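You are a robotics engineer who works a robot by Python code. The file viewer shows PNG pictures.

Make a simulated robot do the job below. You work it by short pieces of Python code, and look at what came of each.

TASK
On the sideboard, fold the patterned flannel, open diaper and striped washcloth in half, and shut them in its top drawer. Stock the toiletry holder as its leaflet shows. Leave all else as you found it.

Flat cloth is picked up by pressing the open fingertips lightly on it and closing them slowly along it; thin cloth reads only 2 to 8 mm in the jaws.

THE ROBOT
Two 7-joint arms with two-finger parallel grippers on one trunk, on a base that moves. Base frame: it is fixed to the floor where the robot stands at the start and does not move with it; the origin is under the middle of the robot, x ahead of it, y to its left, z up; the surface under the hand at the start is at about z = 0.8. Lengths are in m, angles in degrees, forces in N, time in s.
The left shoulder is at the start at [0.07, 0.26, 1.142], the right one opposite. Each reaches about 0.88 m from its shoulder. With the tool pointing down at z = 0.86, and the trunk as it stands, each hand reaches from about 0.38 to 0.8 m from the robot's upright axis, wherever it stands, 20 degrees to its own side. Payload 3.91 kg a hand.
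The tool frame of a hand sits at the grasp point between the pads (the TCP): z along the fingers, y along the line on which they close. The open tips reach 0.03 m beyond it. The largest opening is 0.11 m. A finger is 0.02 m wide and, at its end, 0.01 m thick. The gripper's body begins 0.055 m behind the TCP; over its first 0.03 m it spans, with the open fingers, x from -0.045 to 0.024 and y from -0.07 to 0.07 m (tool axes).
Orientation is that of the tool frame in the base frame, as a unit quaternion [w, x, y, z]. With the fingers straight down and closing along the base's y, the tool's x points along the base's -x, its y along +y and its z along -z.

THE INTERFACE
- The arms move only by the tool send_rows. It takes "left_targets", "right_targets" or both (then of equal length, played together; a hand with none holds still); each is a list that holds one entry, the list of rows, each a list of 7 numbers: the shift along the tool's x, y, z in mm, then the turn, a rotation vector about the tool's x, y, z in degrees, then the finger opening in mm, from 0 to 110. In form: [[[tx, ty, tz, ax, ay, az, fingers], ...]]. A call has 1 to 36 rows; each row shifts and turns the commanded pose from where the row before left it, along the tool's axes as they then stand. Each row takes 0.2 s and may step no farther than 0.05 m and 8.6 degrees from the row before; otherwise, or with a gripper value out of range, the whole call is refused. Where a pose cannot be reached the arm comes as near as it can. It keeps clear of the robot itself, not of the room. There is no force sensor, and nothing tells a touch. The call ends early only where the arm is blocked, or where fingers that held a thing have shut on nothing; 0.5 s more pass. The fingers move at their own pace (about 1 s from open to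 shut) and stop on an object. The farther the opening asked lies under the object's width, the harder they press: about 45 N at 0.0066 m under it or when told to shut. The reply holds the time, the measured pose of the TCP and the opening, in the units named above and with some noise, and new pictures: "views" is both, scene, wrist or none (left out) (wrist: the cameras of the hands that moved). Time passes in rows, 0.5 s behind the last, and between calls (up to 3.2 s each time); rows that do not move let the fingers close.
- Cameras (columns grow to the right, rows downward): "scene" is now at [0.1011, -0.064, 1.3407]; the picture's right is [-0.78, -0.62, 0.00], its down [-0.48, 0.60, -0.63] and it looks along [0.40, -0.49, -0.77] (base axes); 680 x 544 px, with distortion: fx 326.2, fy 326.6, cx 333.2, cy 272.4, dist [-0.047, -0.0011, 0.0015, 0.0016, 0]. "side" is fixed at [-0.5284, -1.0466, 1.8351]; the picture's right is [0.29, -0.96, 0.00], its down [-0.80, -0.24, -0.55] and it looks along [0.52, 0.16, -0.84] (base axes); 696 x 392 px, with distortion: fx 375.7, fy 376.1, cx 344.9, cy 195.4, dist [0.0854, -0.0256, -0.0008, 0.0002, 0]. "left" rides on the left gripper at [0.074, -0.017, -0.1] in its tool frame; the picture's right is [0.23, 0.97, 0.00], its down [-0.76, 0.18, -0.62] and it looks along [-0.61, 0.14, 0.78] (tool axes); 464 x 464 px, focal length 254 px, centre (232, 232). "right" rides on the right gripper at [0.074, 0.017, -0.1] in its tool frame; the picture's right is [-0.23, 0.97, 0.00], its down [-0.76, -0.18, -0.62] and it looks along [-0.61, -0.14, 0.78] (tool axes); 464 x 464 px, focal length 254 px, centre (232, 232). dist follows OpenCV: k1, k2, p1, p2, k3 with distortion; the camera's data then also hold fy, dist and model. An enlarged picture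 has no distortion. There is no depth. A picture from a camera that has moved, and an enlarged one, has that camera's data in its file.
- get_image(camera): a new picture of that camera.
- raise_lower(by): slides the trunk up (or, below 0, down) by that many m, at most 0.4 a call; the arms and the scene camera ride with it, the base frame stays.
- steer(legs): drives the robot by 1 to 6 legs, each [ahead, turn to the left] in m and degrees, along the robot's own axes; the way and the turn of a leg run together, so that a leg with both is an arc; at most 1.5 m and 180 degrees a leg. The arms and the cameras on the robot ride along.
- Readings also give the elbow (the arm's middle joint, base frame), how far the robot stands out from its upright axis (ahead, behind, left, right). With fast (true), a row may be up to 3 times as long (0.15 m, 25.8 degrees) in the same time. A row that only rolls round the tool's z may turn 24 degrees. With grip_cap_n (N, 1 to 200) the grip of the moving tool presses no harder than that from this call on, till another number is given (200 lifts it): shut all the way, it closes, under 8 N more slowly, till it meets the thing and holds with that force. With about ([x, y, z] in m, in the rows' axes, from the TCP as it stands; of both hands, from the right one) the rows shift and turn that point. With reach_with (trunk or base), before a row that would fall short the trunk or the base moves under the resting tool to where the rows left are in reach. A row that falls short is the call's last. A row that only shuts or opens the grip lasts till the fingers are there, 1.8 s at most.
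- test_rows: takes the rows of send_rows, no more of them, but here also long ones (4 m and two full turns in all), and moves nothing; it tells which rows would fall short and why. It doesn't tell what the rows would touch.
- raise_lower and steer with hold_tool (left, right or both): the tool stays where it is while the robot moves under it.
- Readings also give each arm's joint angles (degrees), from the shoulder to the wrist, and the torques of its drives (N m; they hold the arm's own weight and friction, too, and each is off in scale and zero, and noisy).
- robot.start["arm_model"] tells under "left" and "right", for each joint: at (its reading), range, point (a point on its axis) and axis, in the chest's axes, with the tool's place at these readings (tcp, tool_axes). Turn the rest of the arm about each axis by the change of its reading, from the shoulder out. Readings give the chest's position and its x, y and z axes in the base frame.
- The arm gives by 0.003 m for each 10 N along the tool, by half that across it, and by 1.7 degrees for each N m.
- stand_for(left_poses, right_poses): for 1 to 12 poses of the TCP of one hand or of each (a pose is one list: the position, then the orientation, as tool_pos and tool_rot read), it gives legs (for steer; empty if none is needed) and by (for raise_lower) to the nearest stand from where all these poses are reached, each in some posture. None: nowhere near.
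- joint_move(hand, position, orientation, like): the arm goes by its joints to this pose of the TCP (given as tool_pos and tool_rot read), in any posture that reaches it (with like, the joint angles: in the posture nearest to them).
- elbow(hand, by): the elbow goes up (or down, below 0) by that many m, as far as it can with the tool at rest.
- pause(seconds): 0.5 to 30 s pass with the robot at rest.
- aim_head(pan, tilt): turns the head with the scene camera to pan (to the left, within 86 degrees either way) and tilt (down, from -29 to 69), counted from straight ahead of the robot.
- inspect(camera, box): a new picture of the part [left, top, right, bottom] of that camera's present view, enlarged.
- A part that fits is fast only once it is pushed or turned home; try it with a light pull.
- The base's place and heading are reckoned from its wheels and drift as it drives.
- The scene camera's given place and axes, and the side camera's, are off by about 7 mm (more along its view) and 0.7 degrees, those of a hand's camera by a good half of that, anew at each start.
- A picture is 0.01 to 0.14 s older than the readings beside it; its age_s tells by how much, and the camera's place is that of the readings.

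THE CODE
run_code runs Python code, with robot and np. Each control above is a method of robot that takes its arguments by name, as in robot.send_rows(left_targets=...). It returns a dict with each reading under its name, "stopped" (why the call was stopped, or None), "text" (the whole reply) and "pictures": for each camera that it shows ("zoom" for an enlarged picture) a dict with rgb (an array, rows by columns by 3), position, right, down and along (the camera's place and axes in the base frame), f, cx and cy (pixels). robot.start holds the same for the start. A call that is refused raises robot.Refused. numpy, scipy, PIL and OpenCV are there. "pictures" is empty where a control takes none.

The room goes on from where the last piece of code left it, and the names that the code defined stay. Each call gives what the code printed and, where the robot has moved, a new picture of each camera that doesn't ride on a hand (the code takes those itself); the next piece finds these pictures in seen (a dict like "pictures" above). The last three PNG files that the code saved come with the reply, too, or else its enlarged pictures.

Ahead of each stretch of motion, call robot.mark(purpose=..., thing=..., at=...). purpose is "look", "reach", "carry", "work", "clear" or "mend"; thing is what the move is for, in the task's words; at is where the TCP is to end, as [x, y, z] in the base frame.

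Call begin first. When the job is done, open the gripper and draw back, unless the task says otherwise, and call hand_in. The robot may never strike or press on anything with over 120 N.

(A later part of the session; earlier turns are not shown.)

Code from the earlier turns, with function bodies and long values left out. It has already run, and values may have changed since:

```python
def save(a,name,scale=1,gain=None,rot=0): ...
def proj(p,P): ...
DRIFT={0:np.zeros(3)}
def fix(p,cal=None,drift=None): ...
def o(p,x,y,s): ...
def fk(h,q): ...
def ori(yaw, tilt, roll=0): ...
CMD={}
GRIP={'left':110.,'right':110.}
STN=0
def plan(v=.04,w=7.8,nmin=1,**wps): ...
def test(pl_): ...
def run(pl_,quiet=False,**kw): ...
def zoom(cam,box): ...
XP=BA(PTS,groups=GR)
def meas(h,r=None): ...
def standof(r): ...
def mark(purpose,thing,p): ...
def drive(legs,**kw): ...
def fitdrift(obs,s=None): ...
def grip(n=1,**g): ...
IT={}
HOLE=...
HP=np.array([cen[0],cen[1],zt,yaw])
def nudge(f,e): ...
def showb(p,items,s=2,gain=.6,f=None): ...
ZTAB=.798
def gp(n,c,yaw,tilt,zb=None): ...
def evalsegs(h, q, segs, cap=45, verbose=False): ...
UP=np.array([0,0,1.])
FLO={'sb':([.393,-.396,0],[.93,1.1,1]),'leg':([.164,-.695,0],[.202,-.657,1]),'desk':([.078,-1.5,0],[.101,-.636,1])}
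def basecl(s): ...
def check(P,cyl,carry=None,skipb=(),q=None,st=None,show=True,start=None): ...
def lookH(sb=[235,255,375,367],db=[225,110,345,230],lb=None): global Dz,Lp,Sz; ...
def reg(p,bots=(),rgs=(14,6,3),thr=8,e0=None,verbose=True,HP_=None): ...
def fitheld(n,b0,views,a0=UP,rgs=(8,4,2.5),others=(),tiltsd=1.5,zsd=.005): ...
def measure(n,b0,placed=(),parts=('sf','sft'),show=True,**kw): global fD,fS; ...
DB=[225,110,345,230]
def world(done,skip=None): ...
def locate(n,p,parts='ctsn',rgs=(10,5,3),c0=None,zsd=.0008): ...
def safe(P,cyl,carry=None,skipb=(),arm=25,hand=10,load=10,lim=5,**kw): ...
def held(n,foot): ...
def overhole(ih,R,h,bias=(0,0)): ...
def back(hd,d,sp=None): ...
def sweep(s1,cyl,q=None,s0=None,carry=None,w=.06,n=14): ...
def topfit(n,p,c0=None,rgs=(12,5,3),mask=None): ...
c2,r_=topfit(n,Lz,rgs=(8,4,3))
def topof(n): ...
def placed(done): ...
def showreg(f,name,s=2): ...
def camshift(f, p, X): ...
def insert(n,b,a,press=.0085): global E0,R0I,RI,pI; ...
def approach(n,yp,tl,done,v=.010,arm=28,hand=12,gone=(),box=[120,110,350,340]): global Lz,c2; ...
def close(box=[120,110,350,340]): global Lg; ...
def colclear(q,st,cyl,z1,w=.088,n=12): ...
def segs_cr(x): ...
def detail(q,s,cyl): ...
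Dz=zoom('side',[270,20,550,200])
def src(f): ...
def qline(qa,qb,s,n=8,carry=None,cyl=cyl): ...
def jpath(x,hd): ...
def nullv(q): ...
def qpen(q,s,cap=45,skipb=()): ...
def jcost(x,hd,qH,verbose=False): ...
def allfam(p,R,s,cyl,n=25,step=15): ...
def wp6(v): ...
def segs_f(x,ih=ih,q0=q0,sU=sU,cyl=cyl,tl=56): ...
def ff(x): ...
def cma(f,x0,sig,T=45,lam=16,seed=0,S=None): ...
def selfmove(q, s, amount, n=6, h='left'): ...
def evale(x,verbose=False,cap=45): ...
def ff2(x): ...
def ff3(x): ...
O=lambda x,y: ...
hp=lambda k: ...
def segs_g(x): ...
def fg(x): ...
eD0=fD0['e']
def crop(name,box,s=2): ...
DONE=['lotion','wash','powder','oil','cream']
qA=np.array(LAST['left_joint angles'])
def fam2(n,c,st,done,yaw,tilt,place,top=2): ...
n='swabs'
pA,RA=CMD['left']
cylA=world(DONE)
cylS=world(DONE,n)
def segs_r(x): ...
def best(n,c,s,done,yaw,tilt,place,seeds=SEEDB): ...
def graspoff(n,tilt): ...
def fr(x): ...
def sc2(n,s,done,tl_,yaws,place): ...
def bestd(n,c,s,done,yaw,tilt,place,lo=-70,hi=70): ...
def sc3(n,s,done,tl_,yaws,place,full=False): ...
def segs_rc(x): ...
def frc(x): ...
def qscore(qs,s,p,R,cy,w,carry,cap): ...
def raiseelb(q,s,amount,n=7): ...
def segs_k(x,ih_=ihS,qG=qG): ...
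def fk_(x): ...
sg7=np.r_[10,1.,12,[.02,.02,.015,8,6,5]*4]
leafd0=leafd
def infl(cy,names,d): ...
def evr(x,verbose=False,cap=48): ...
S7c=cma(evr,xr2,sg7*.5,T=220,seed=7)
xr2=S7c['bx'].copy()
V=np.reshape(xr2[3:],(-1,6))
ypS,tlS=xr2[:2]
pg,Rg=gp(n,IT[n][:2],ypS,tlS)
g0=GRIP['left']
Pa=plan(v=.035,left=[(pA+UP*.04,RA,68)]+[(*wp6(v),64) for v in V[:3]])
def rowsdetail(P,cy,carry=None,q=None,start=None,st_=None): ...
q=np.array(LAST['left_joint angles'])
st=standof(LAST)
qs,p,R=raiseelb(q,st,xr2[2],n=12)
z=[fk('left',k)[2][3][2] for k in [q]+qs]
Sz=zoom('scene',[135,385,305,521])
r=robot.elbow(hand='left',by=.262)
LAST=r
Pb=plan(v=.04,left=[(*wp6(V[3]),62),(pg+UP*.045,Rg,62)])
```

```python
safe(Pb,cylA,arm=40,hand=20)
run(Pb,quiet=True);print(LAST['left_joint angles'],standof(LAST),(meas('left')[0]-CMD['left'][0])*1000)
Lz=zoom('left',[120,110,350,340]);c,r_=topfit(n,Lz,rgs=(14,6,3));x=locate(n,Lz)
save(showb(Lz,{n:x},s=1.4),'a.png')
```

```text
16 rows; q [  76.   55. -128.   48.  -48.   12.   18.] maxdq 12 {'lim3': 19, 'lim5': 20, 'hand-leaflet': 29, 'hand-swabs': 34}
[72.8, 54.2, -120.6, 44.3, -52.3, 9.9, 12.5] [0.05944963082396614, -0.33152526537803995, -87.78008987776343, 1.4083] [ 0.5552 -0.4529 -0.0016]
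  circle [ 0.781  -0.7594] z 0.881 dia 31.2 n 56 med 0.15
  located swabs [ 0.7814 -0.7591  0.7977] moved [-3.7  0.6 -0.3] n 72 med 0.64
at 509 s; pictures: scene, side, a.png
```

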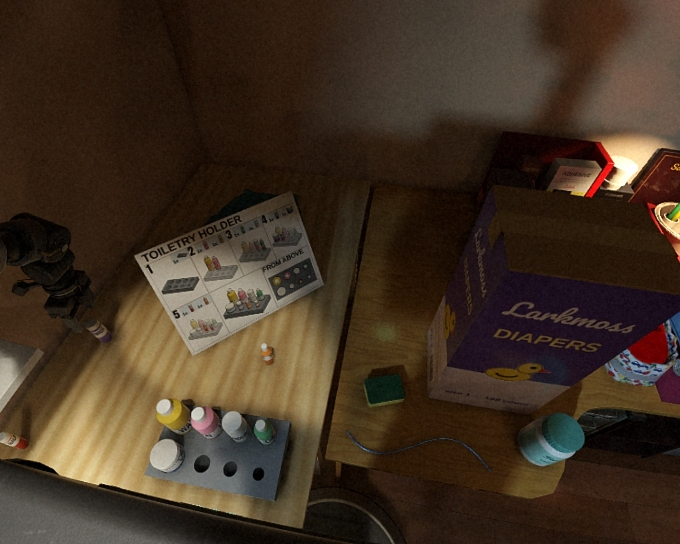

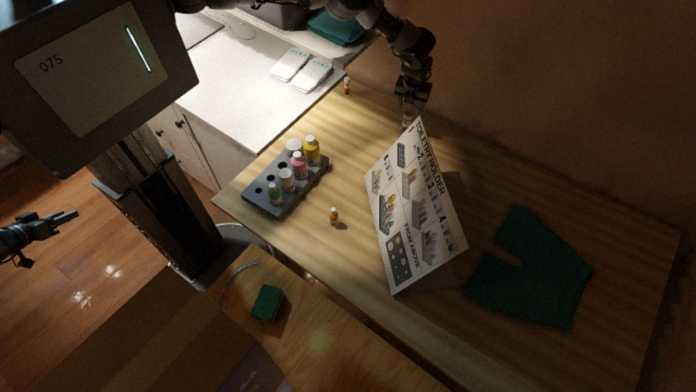

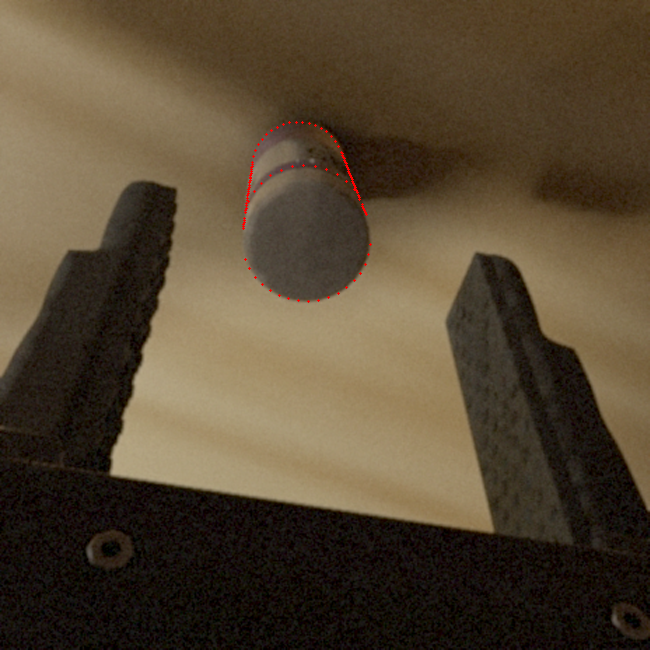

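```python
IT[n][:2]=[.7816,-.7593]
off=approach(n,ypS,tlS,DONE,v=.012,arm=28,hand=10)
print(LAST['left_joint angles'])
```

```text
5 rows; q [  65.   49. -121.   36.  -47.   14.   14.] maxdq 3 {'lim3': 26, 'arm-towel': 48}
  left tip [ 0.7756 -0.7621  0.8594] err [ 0.5 -1.3 -0.7] dF [-1.  -0.4 -0.4] grip 0.0617
  circle [ 0.7817 -0.7597] z 0.881 dia 31.3 n 53 med 0.19
top in tool [ 1.6 -0.9  8.9] want [1.7 0.  9.6]
[64.8, 48.0, -120.7, 32.9, -47.3, 15.2, 12.5]
at 510 s; pictures: scene, side, a.png
```

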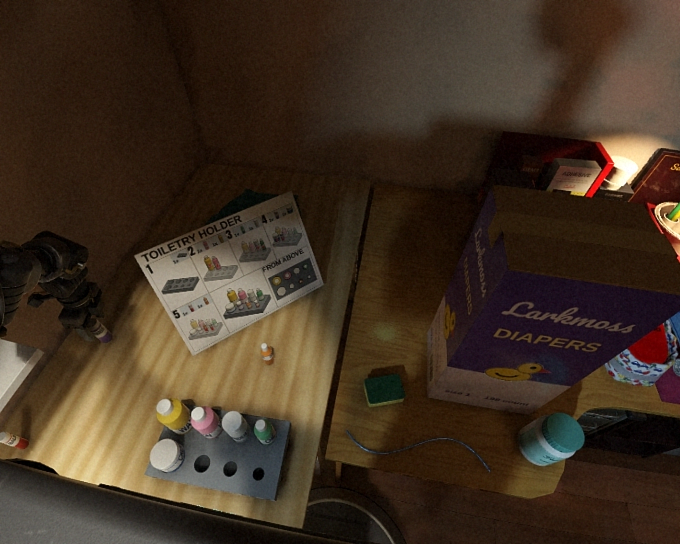

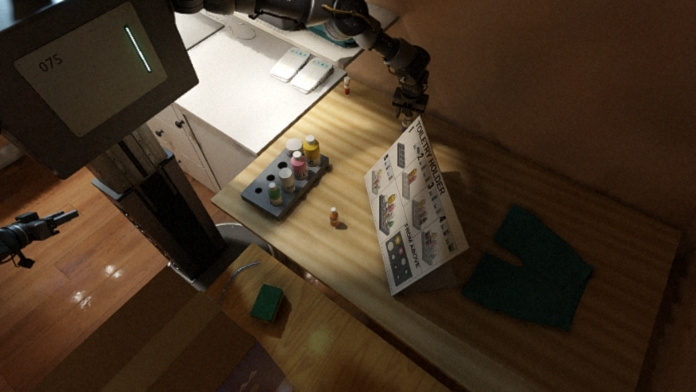

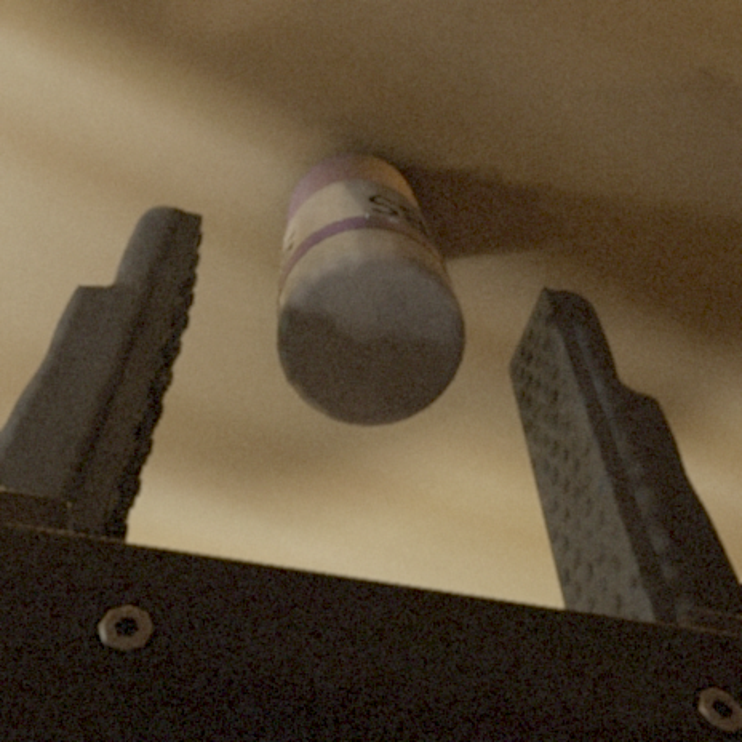

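```python
close();ih=held(n,[*c2[:2],ZTAB]);ih[1][0][1]=0;print(ih)
st=standof(LAST);qG=np.array(LAST['left_joint angles']);pg,Rg=CMD['left'];sB=back(st[2],.22,st[:2])+[st[2],st[3]]
def segs_k(x):
    V=np.reshape(x[1:],(-1,6));Rq=ori(x[0],tlS);pq=overhole(ih,Rq,.009);cy=infl(cylS,['wash','lotion'],.006)
    return [dict(name='lift',st=st,cyl=cylS,w=.032,n=1,wps=[(pg+UP*.022,Rg)],carry=ih,skipb=('tab',)),
      dict(name='carry',st=st,cyl=cy,w=.032,n=12,wps=[wp6(v) for v in V[:2]],carry=ih),dict(name='hover',st=sB,cyl=cylS,w=.032,n=8,wps=[wp6(V[2]),(pq+UP*.018,Rq)],carry=ih),dict(name='insert',st=sB,cyl=cylS,w=.04,n=2,wps=[(pq-UP*.036,Rq)])]
def fk_(x):
    V=np.reshape(x[1:],(-1,6));return evalsegs('left',qG,segs_k(x),cap=55)[0]+(np.clip(abs(V[:,4]-tlS)-10,0,None)**2).sum()*.1+(np.clip(abs(V[:,5])-10,0,None)**2).sum()*.1
x0=np.r_[-38,[.6,-.73,1.0,-10,12,0],[.38,-.73,1.07,-35,12,0],[.375,-.515,1.0,-38,12,0]]
evalsegs('left',qG,segs_k(x0),verbose=True)
S8=cma(fk_,x0,np.r_[5,[.02,.015,.015,10,5,5]*3],T=120);xk=S8['bx'].copy();print(S8['k'],S8['bf'],xk.round(3).tolist());r_=evalsegs('left',qG,segs_k(xk),verbose=True);print(r_[2])
```

```text
grip 0.0304 err [ 0.7 -1.2 -0.9] [64.6, 47.7, -120.7, 32.4, -47.4, 15.5, 12.8]
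('swabs', (array([-0.0167,  0.    ,  0.0896]), array([ 0.2187, -0.0055, -0.9758])))
    lift [-87.78   1.41] [  69.   53. -119.   42.  -50.   10.   13.] worst 59 arm-towel elb [ 0.62 -0.61  1.3 ]
    carry [-87.78   1.41] [  92.   40. -112.  130.  -82.  -20.   53.] worst 5 lim5 elb [ 0.56 -0.69  1.41]
    hover [-87.78   1.41] [  76.   37. -115.  112.  -70.  -33.   35.] worst -5 move lim5 elb [ 0.53 -0.47  1.32]
    insert [-87.78   1.41] [  70.   36. -116.  104.  -62.  -36.   27.] worst 45 hand-cream elb [ 0.52 -0.46  1.28]
131 10.652187611425118 [-31.674, 0.58, -0.774, 0.988, -48.825, 2.707, -8.108, 0.351, -0.782, 1.023, -80.927, 11.53, -10.44, 0.386, -0.522, 0.989, -32.773, 7.43, 8.71]
    lift [-87.78   1.41] [  69.   53. -119.   42.  -50.   10.   13.] worst 59 arm-towel elb [ 0.62 -0.61  1.3 ]
    carry [-87.78   1.41] [  89.   39. -118.  117.  -62.  -25.    2.] worst 54 hand-leaflet elb [ 0.55 -0.69  1.39]
    hover [-87.78   1.41] [  80.   34. -121.  112.  -67.  -30.   43.] worst 52 lim5 elb [ 0.52 -0.48  1.34]
    insert [-87.78   1.41] [  74.   33. -122.  103.  -60.  -33.   36.] worst 54 hand-cream elb [ 0.51 -0.48  1.3 ]
20.72955669983884
at 511 s; pictures: scene, side, a.png
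```

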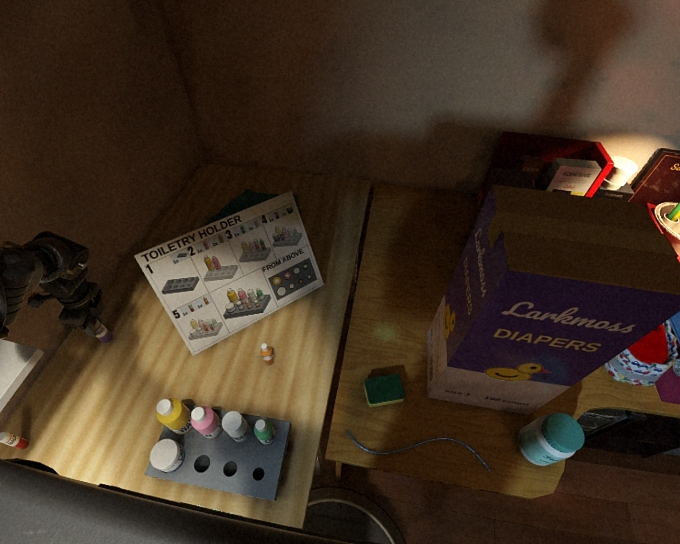

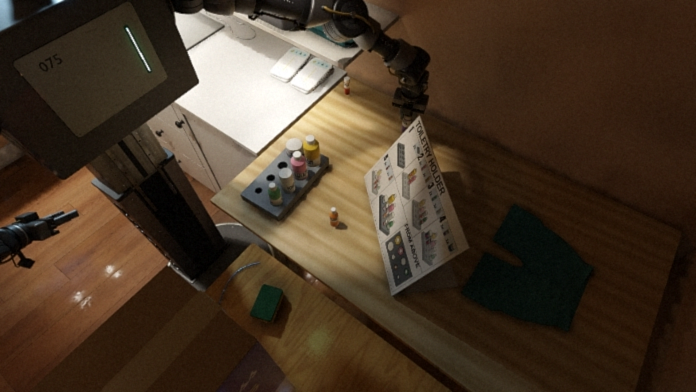

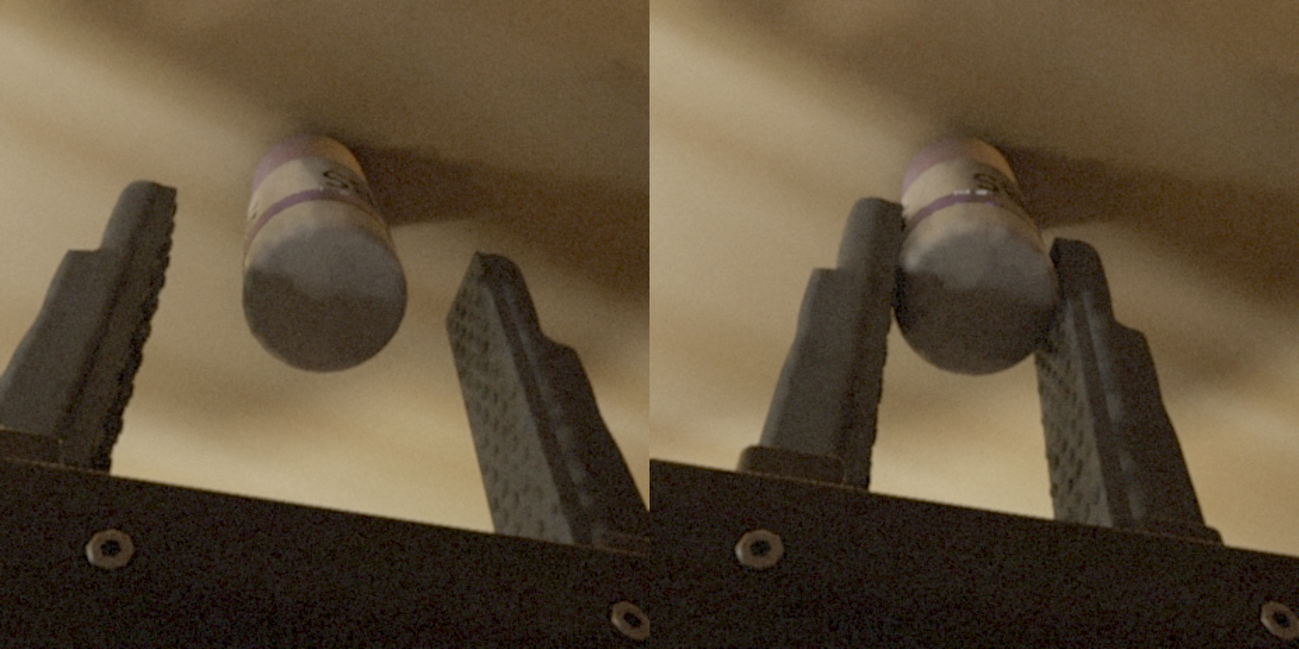

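```python
Vk=np.reshape(xk[1:],(-1,6)).copy();Vk[0]=[.59,-.755,1.0,-40,6,-6];Vk[1]=[.35,-.785,1.062,-75,14,-10]
Pc=plan(v=.04,left=[(pg+UP*.025,Rg,0),(*wp6(Vk[0]),0),(*wp6(Vk[1]),0)]);qq=rowsdetail(Pc,cylS,ih)
sweep(sB,cylS,q=qq,carry=ih,n=30)
for dd in ([.015,0,0,0],[-.015,0,0,0],[0,0,2,0],[0,0,-2,0]):sweep(np.array(sB)+dd,cylS,q=qq,carry=ih,n=30)
print(basecl(sB),FLO);test(Pc)
```

```text
0 [ 0.778 -0.76   0.909] [  68.   52. -119.   41.  -50.   11.   13.] {'arm-towel': 50, 'load-tab': -1}
1 [ 0.773 -0.76   0.932] [  73.   57. -120.   50.  -51.    7.    9.] {'load-tab': 20}
2 [ 0.755 -0.759  0.948] [  77.   60. -121.   59.  -52.    3.    5.] {}
3 [ 0.728 -0.758  0.961] [  81.   63. -121.   69.  -53.   -1.    2.] {}
4 [ 0.694 -0.757  0.972] [  84.   65. -121.   78.  -54.   -4.   -0.] {}
5 [ 0.657 -0.756  0.981] [  86.   66. -121.   86.  -55.   -7.   -2.] {}
6 [ 0.621 -0.755  0.991] [  87.   66. -121.   93.  -57.   -9.   -3.] {}
7 [ 0.586 -0.755  1.001] [  89.   65. -120.   99.  -58.  -11.   -4.] {}
8 [ 0.55  -0.756  1.013] [  90.   63. -120.  106.  -60.  -15.   -2.] {}
9 [ 0.514 -0.76   1.024] [  91.   60. -119.  111.  -61.  -18.    1.] {}
10 [ 0.478 -0.764  1.033] [  92.   57. -119.  115.  -63.  -20.    4.] {}
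11 [ 0.441 -0.77   1.042] [  92.   52. -118.  118.  -65.  -22.    7.] {}
12 [ 0.405 -0.776  1.051] [  93.   47. -118.  120.  -66.  -23.   10.] {'lim5': 18}
13 [ 0.368 -0.782  1.058] [  93.   41. -117.  122.  -68.  -24.   13.] {'lim5': 16}
14 [ 0.35  -0.785  1.062] [  94.   38. -116.  122.  -69.  -24.   14.] {'lim5': 15}
sweep {'load-lotion': 31, 'load-saline': 85}
sweep {'load-lotion': 26, 'load-saline': 85}
sweep {'load-lotion': 38, 'load-saline': 85}
sweep {'load-lotion': 26, 'load-saline': 85}
sweep {'load-lotion': 39, 'load-saline': 85}
{'sb': 0.062, 'leg': 0.277, 'desk': 0.245} {'sb': ([0.393, -0.396, 0], [0.93, 1.1, 1]), 'leg': ([0.164, -0.695, 0], [0.202, -0.657, 1]), 'desk': ([0.078, -1.5, 0], [0.101, -0.636, 1])}
test: every row is in reach
at 511 s; pictures: scene, side
```

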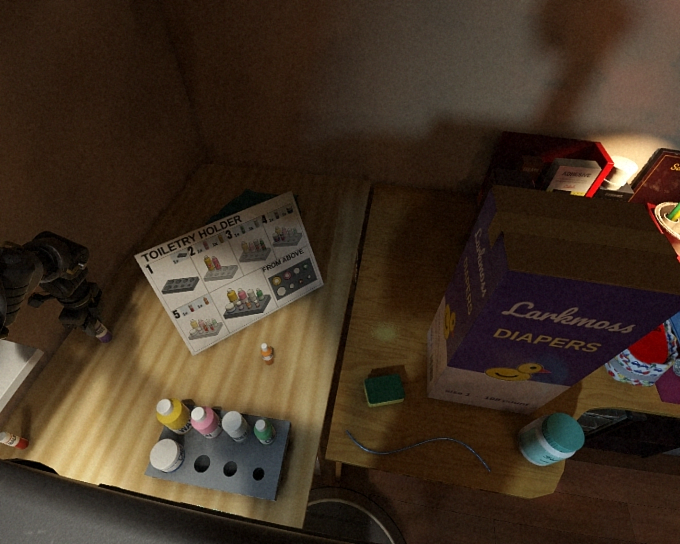

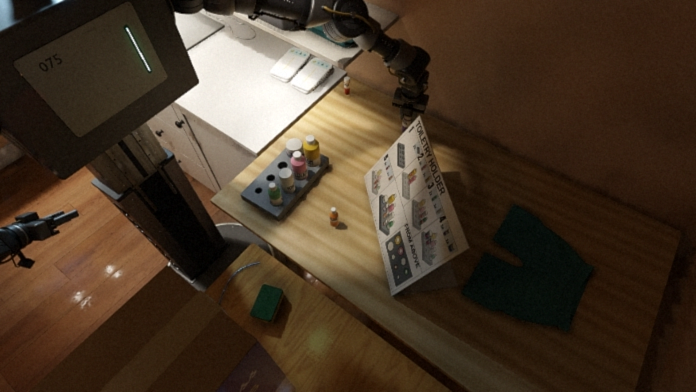

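```python
Rq=ori(xk[0],tlS);pq=overhole(ih,Rq,.009)
mark('carry','swabs',pq)
run(Pc,quiet=True);print(LAST['left_joint angles'],LAST['left_grip_width'])
w=sweep(sB,cylS,carry=ih,n=30);assert w>24
Sp=drive([(-.22,0)]);print(standof(LAST),DRIFT[STN])
f=fix(Sp)
for k in ('lTR','lBR','lBL','lTL','sponge','shelf'):print(k,(proj(f,XP[k])[0]*3+1).round())
for k in ('swabs','saline','balm'):print(k,(proj(f,hp(k))[0]*3+1).round())
for k in DONE:print(k,(proj(f,topof(k))[0]*3+1).round())
save(Sp['rgb'][100:450,40:460],'a.png',3,.6)
```

```text
[94.5, 37.7, -117.8, 121.2, -67.1, -23.3, 13.1] 0.0304
sweep {'load-lotion': 31, 'load-saline': 84}
t 516.8 stopped None stand [  0.05   -0.11  -87.08    1.408]
  left [ 0.3436 -0.5635  1.0626] [-75.4  13.9 -10.6] err [0. 0. 0.] 0.0 grip 0.0304 
     q [  94.5   37.8 -117.8  121.3  -67.1  -23.3   13.1] elb [ 0.52 -0.5   1.42] leaflet 0.106 
     tq [19.57, 0.04, 6.99, 0.98, -0.09, -0.35, 0.0]
  right [-0.1842  0.0448  0.8724] [ 19.4  56.8 160.7] err [0. 0. 0.] 0.0 grip 0.0397 
     q [-49.8  52.2 -45.9 100.5 -26.9   8.5 -59.3] elb [-0.51 -0.02  1.23] chest 0.196 
     tq [-10.52, 7.6, -2.24, 3.86, -0.96, 0.74, 0.01]
[0.04997371624441597, -0.1100956895692039, -87.08008987776341, 1.4085] [0.009  0.0037 0.0353]
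lTR [930. 450.]
lBR [1009.  707.]
lBL [673. 869.]
lTL [538. 590.]
sponge [1168.  950.]
shelf [336. 758.]
swabs [ 713. 1097.]
saline [ 784. 1108.]
balm [ 856. 1118.]
lotion [709. 954.]
wash [623. 936.]
powder [793. 981.]
oil [865. 986.]
cream [ 620. 1064.]
at 517 s; pictures: scene, side, a.png
```

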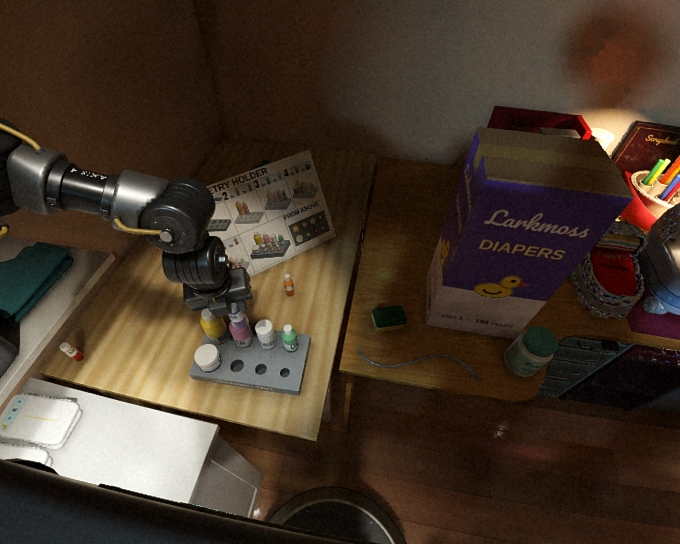

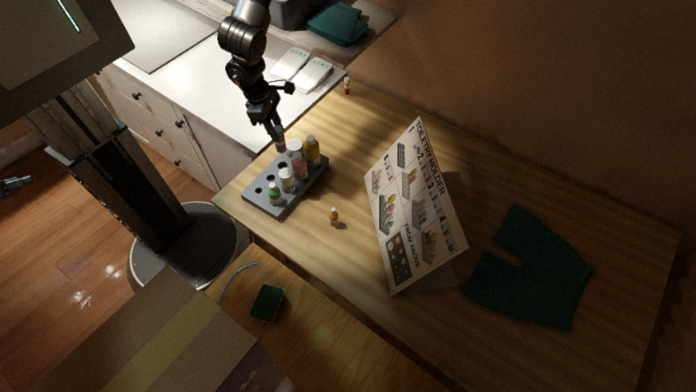

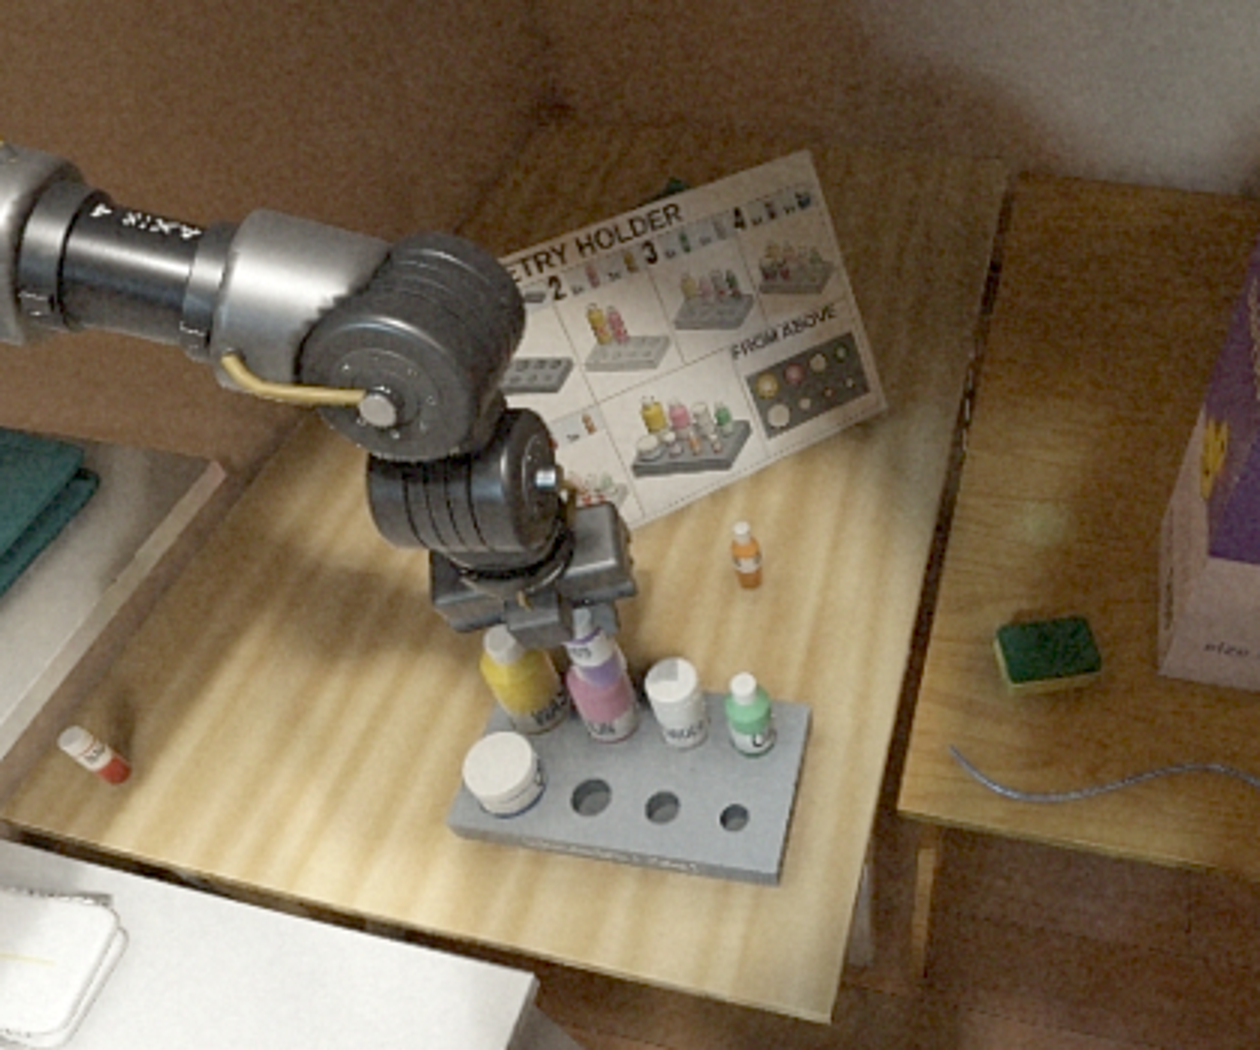

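```python
O=lambda x,y:o(Sp,x+120,y+300,3)
fitdrift([('lTR',O(807,150)),('lBR',O(887,407)),('shelf',O(215,459)),('sponge',O(1047,650)),(hp('swabs'),O(591,797)),(hp('saline'),O(662,807)),(hp('balm'),O(734,817)),(topof('powder'),O(672,682)),(topof('oil'),O(743,686)),(topof('cream'),O(498,764))])
SB=[180,295,320,407];Sz0=zoom('scene',SB);fS0=reg(Sz0,placed(DONE));eS0=fS0['e'];showreg(fS0,'a.png',1.5);csh=camshift(fS0,Sz0,np.array([*HOLE['swabs'],HP[2]]));print(csh)
Sw=zoom('scene',[260,260,320,308]);xs=locate('saline',Sw);Sb=zoom('scene',[42,328,102,376]);xb_=locate('balm',Sb)
save(np.hstack([showb(Sw,{'saline':xs},s=.9),showb(Sb,{'balm':xb_},s=.9)]),'b.png')
st=standof(LAST);print(st)
Rq=ori(-32,tlS);pq=overhole(ih,Rq,.009,(0,.001))
Pd=plan(v=.03,left=[(np.array([.368,-.525,1.03]),ori(-50,13,-3),0),(pq+UP*.04,Rq,0),(pq,Rq,0)]);qq=rowsdetail(Pd,cylS,ih)
```

```text
drift [0.0087 0.0041] 1.9399891331155392 res [ 0.3  0.1 -0.   0.  -0.5 -0.1 -0.1 -0.2  0.1 -0.1  0.2  0.2  0.1  0.4 -0.2 -0.2  0.1 -0.2  0.  -0.1] stand [  0.049  -0.11  -87.16    1.408]
  reg scene rot [-0.   -0.03 -0.26] mm [-0.1  0.3  0.5] in 237 / 238 med 0.14
[-0.9727  0.8259 -0.0143]
  located saline [ 0.3116 -0.7918  0.7983] moved [-1.9 -0.8  0.3] n 77 med 0.51
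  located balm [ 0.8153 -0.4651  0.7976] moved [-0.8 -0.2 -0.4] n 84 med 1.0
[0.04934721946940748, -0.10987532579920023, -87.16001086688445, 1.4085]
0 [ 0.35  -0.552  1.059] [  94.   38. -118.  123.  -68.  -24.   18.] {'lim5': 16}
1 [ 0.363 -0.533  1.046] [  93.   39. -120.  124.  -70.  -26.   27.] {'lim5': 14}
2 [ 0.368 -0.525  1.029] [  91.   38. -121.  123.  -70.  -27.   35.] {'lim5': 14}
3 [ 0.368 -0.524  1.005] [  88.   36. -122.  119.  -70.  -27.   41.] {'lim5': 14}
4 [ 0.367 -0.524  0.977] [  84.   34. -122.  115.  -68.  -28.   45.] {'lim5': 15, 'load-cream': 30}
5 [ 0.367 -0.524  0.948] [  80.   34. -123.  110.  -65.  -30.   42.] {'hand-lotion': 25, 'lim5': 17, 'load-cream': 25, 'load-holder': 16}
6 [ 0.367 -0.524  0.934] [  79.   33. -123.  108.  -64.  -31.   40.] {'hand-lotion': 24, 'load-holder': 1}
at 517 s; pictures: a.png, b.png
```

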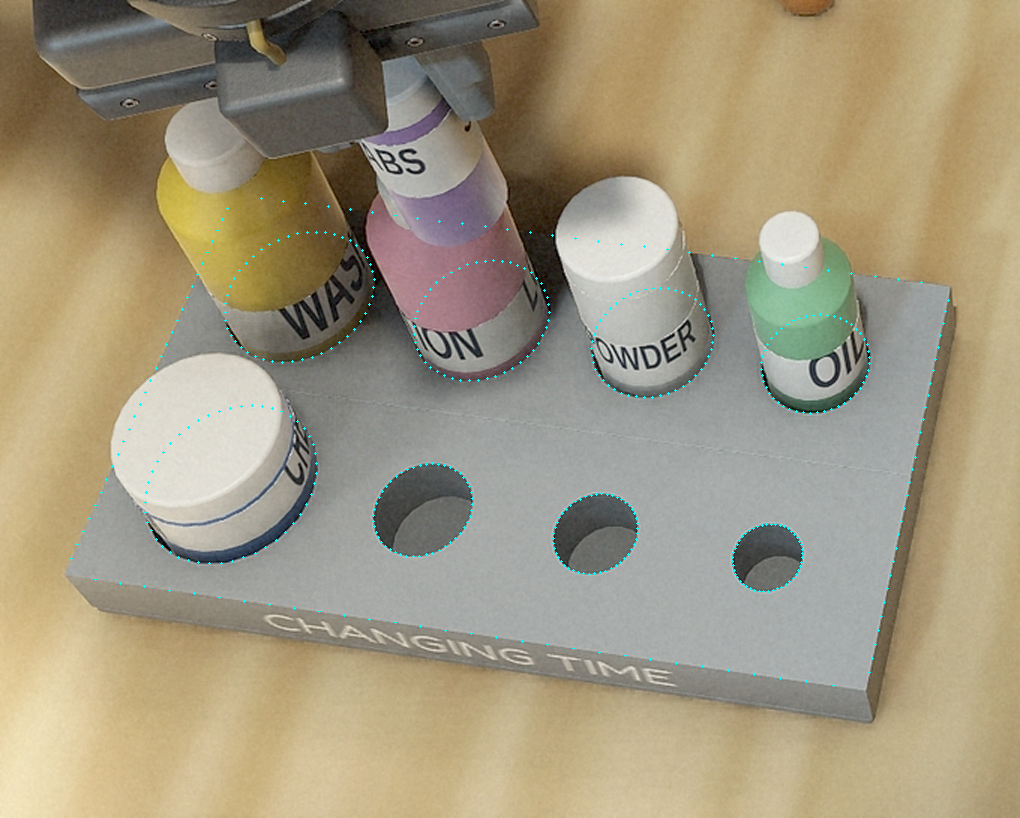

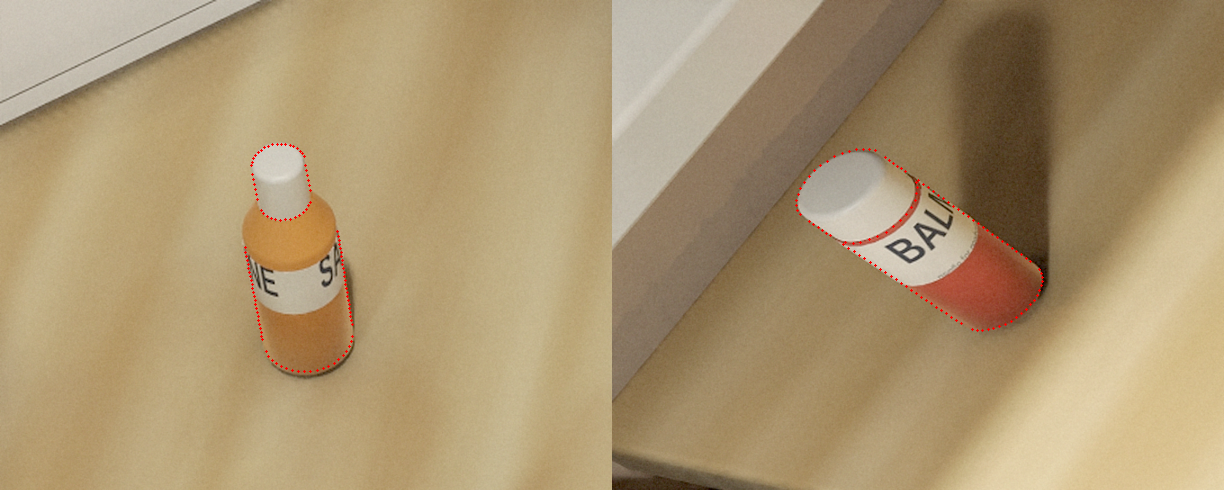

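```python
IT['saline'][:2]=xs[:2];IT['balm'][:2]=xb_[:2]
check({'left':Pd['left']+[(pq-UP*.037,Rq,42)]},cylS)
safe(Pd,cylS,ih,skipb=('holder',),arm=30,hand=15,load=15)
mark('carry','swabs',pq);run(Pd,quiet=True);print(LAST['left_joint angles'],LAST['left_grip_width'])
lookH(sb=SB,db=DB)
p,R=meas('left');b0=p+R@ih[1][0];print(((b0-[*HOLE[n],HP[2]])*1000).round(1),R@ih[1][1])
b,a=measure(n,b0,DONE,parts=('sf','sft'))
b2,a2=fitheld(n,b0,[(nudge(fix(Sz),eS0),'sf'),(nudge(fix(Dz),eD0),'sft')],others=placed(DONE))
```

```text
8 rows; q [  74.   32. -124.  102.  -59.  -32.   36.] maxdq 9 {'lim5': 14, 'hand-cream': 18, 'hand-lotion': 20, 'lim3': 23}
7 rows; q [  79.   33. -123.  108.  -64.  -31.   40.] maxdq 9 {'lim5': 14, 'hand-lotion': 24, 'load-cream': 25, 'load-lotion': 34}
[78.3, 33.1, -122.8, 108.2, -63.7, -30.6, 40.2] 0.0304
[0.2 0.  7.8] [-0.0017  0.0007  1.    ]
  reg scene rot [ 0.07 -0.07 -0.23] mm [-0.7 -0.4 -0.3] in 195 / 202 med 0.12
  reg side rot [0.02 0.   0.03] mm [ 0.9 -1.3  4.2] in 189 / 189 med 0.17
  foot-hole mm [ 3.8 -1.3  8.5] lean deg [-0.17  0.43] sd [0.15 0.15 0.29] med 0.2
  foot-hole mm [ 3.7 -1.7  9.1] lean deg [-0.37  0.54] sd [0.15 0.15 0.29] med 0.21
at 519 s; pictures: scene, side, c.png, a.png, b.png
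```

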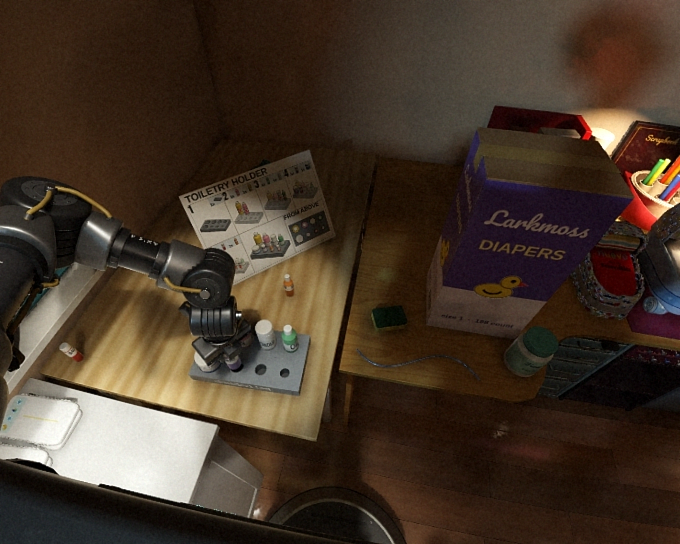

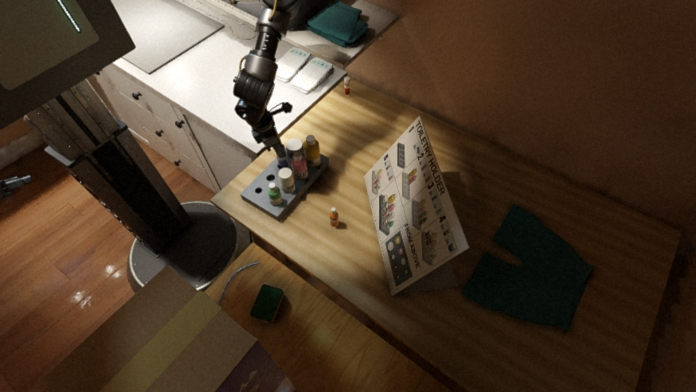

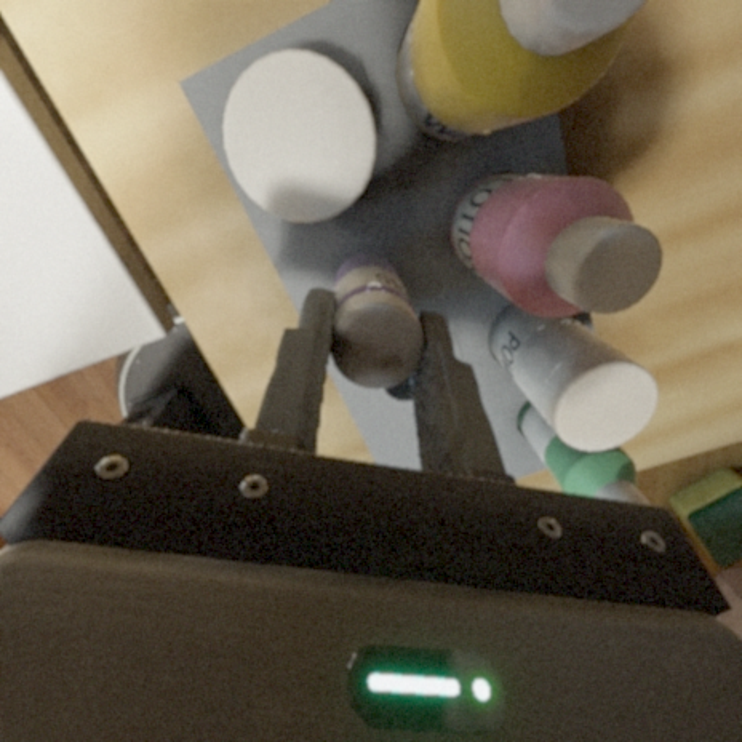

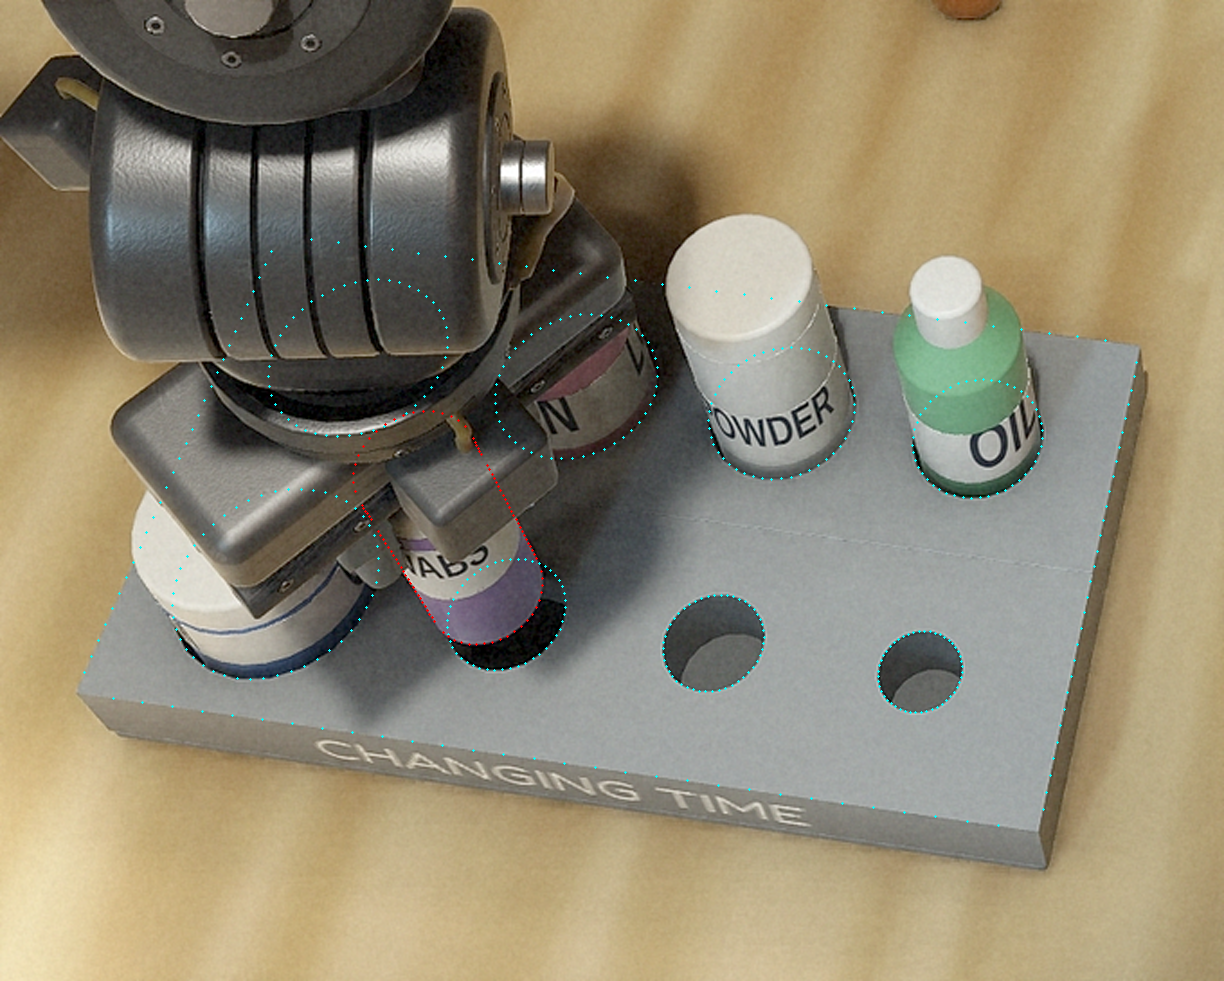

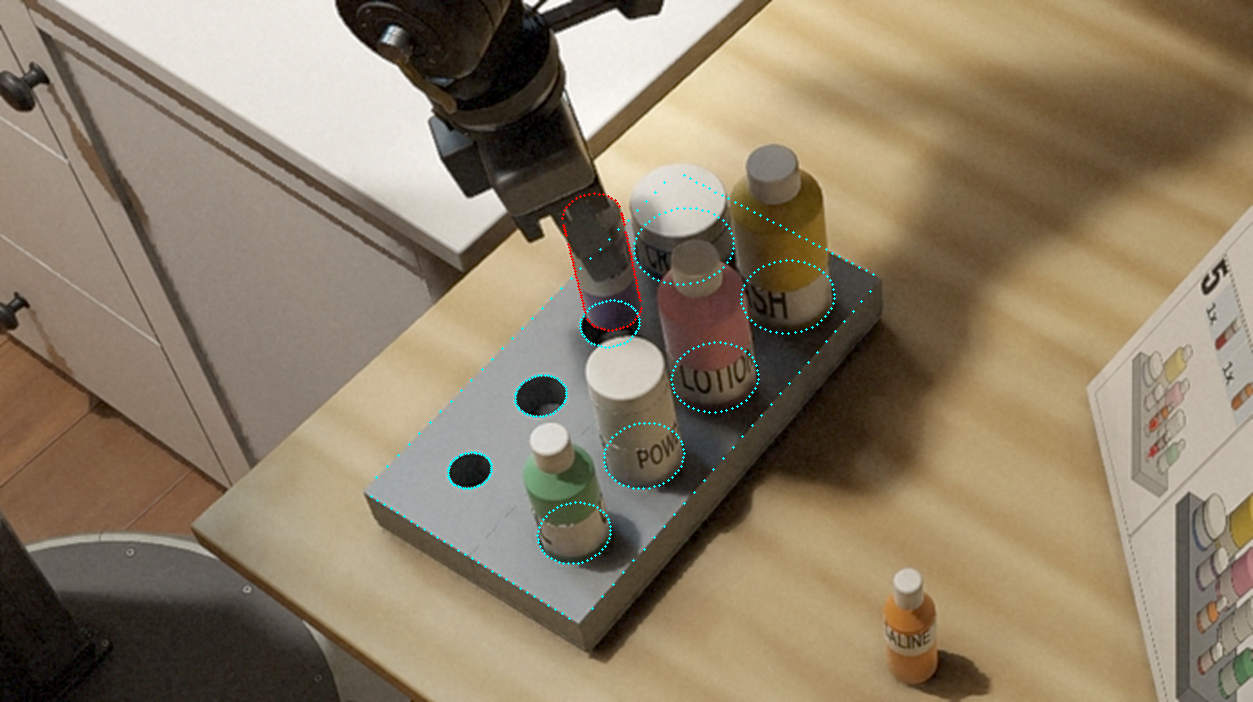

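```python
b=(2*b+b2)/3;a=(a+a2)/2;a/=np.linalg.norm(a)
ft=insert(n,b,a);print(LAST['left_joint angles'],LAST['left_grip_width'])
lookH(sb=SB,db=DB)
```

```text
entered err [ 0.5 -0.   0.5] dF [ 0.9 -1.2 -1.9]
pressed foot [ -0.5   0.5 -26.9] dF [ 2.7  0.9 23.6]
eased [  0.2   0.1 -26.6] [ 0.9 -0.4  1.7]
[73.7, 32.1, -122.6, 102.7, -59.6, -32.2, 36.1] 0.0304
at 522 s; pictures: scene, side, a.png, b.png, c.png
```

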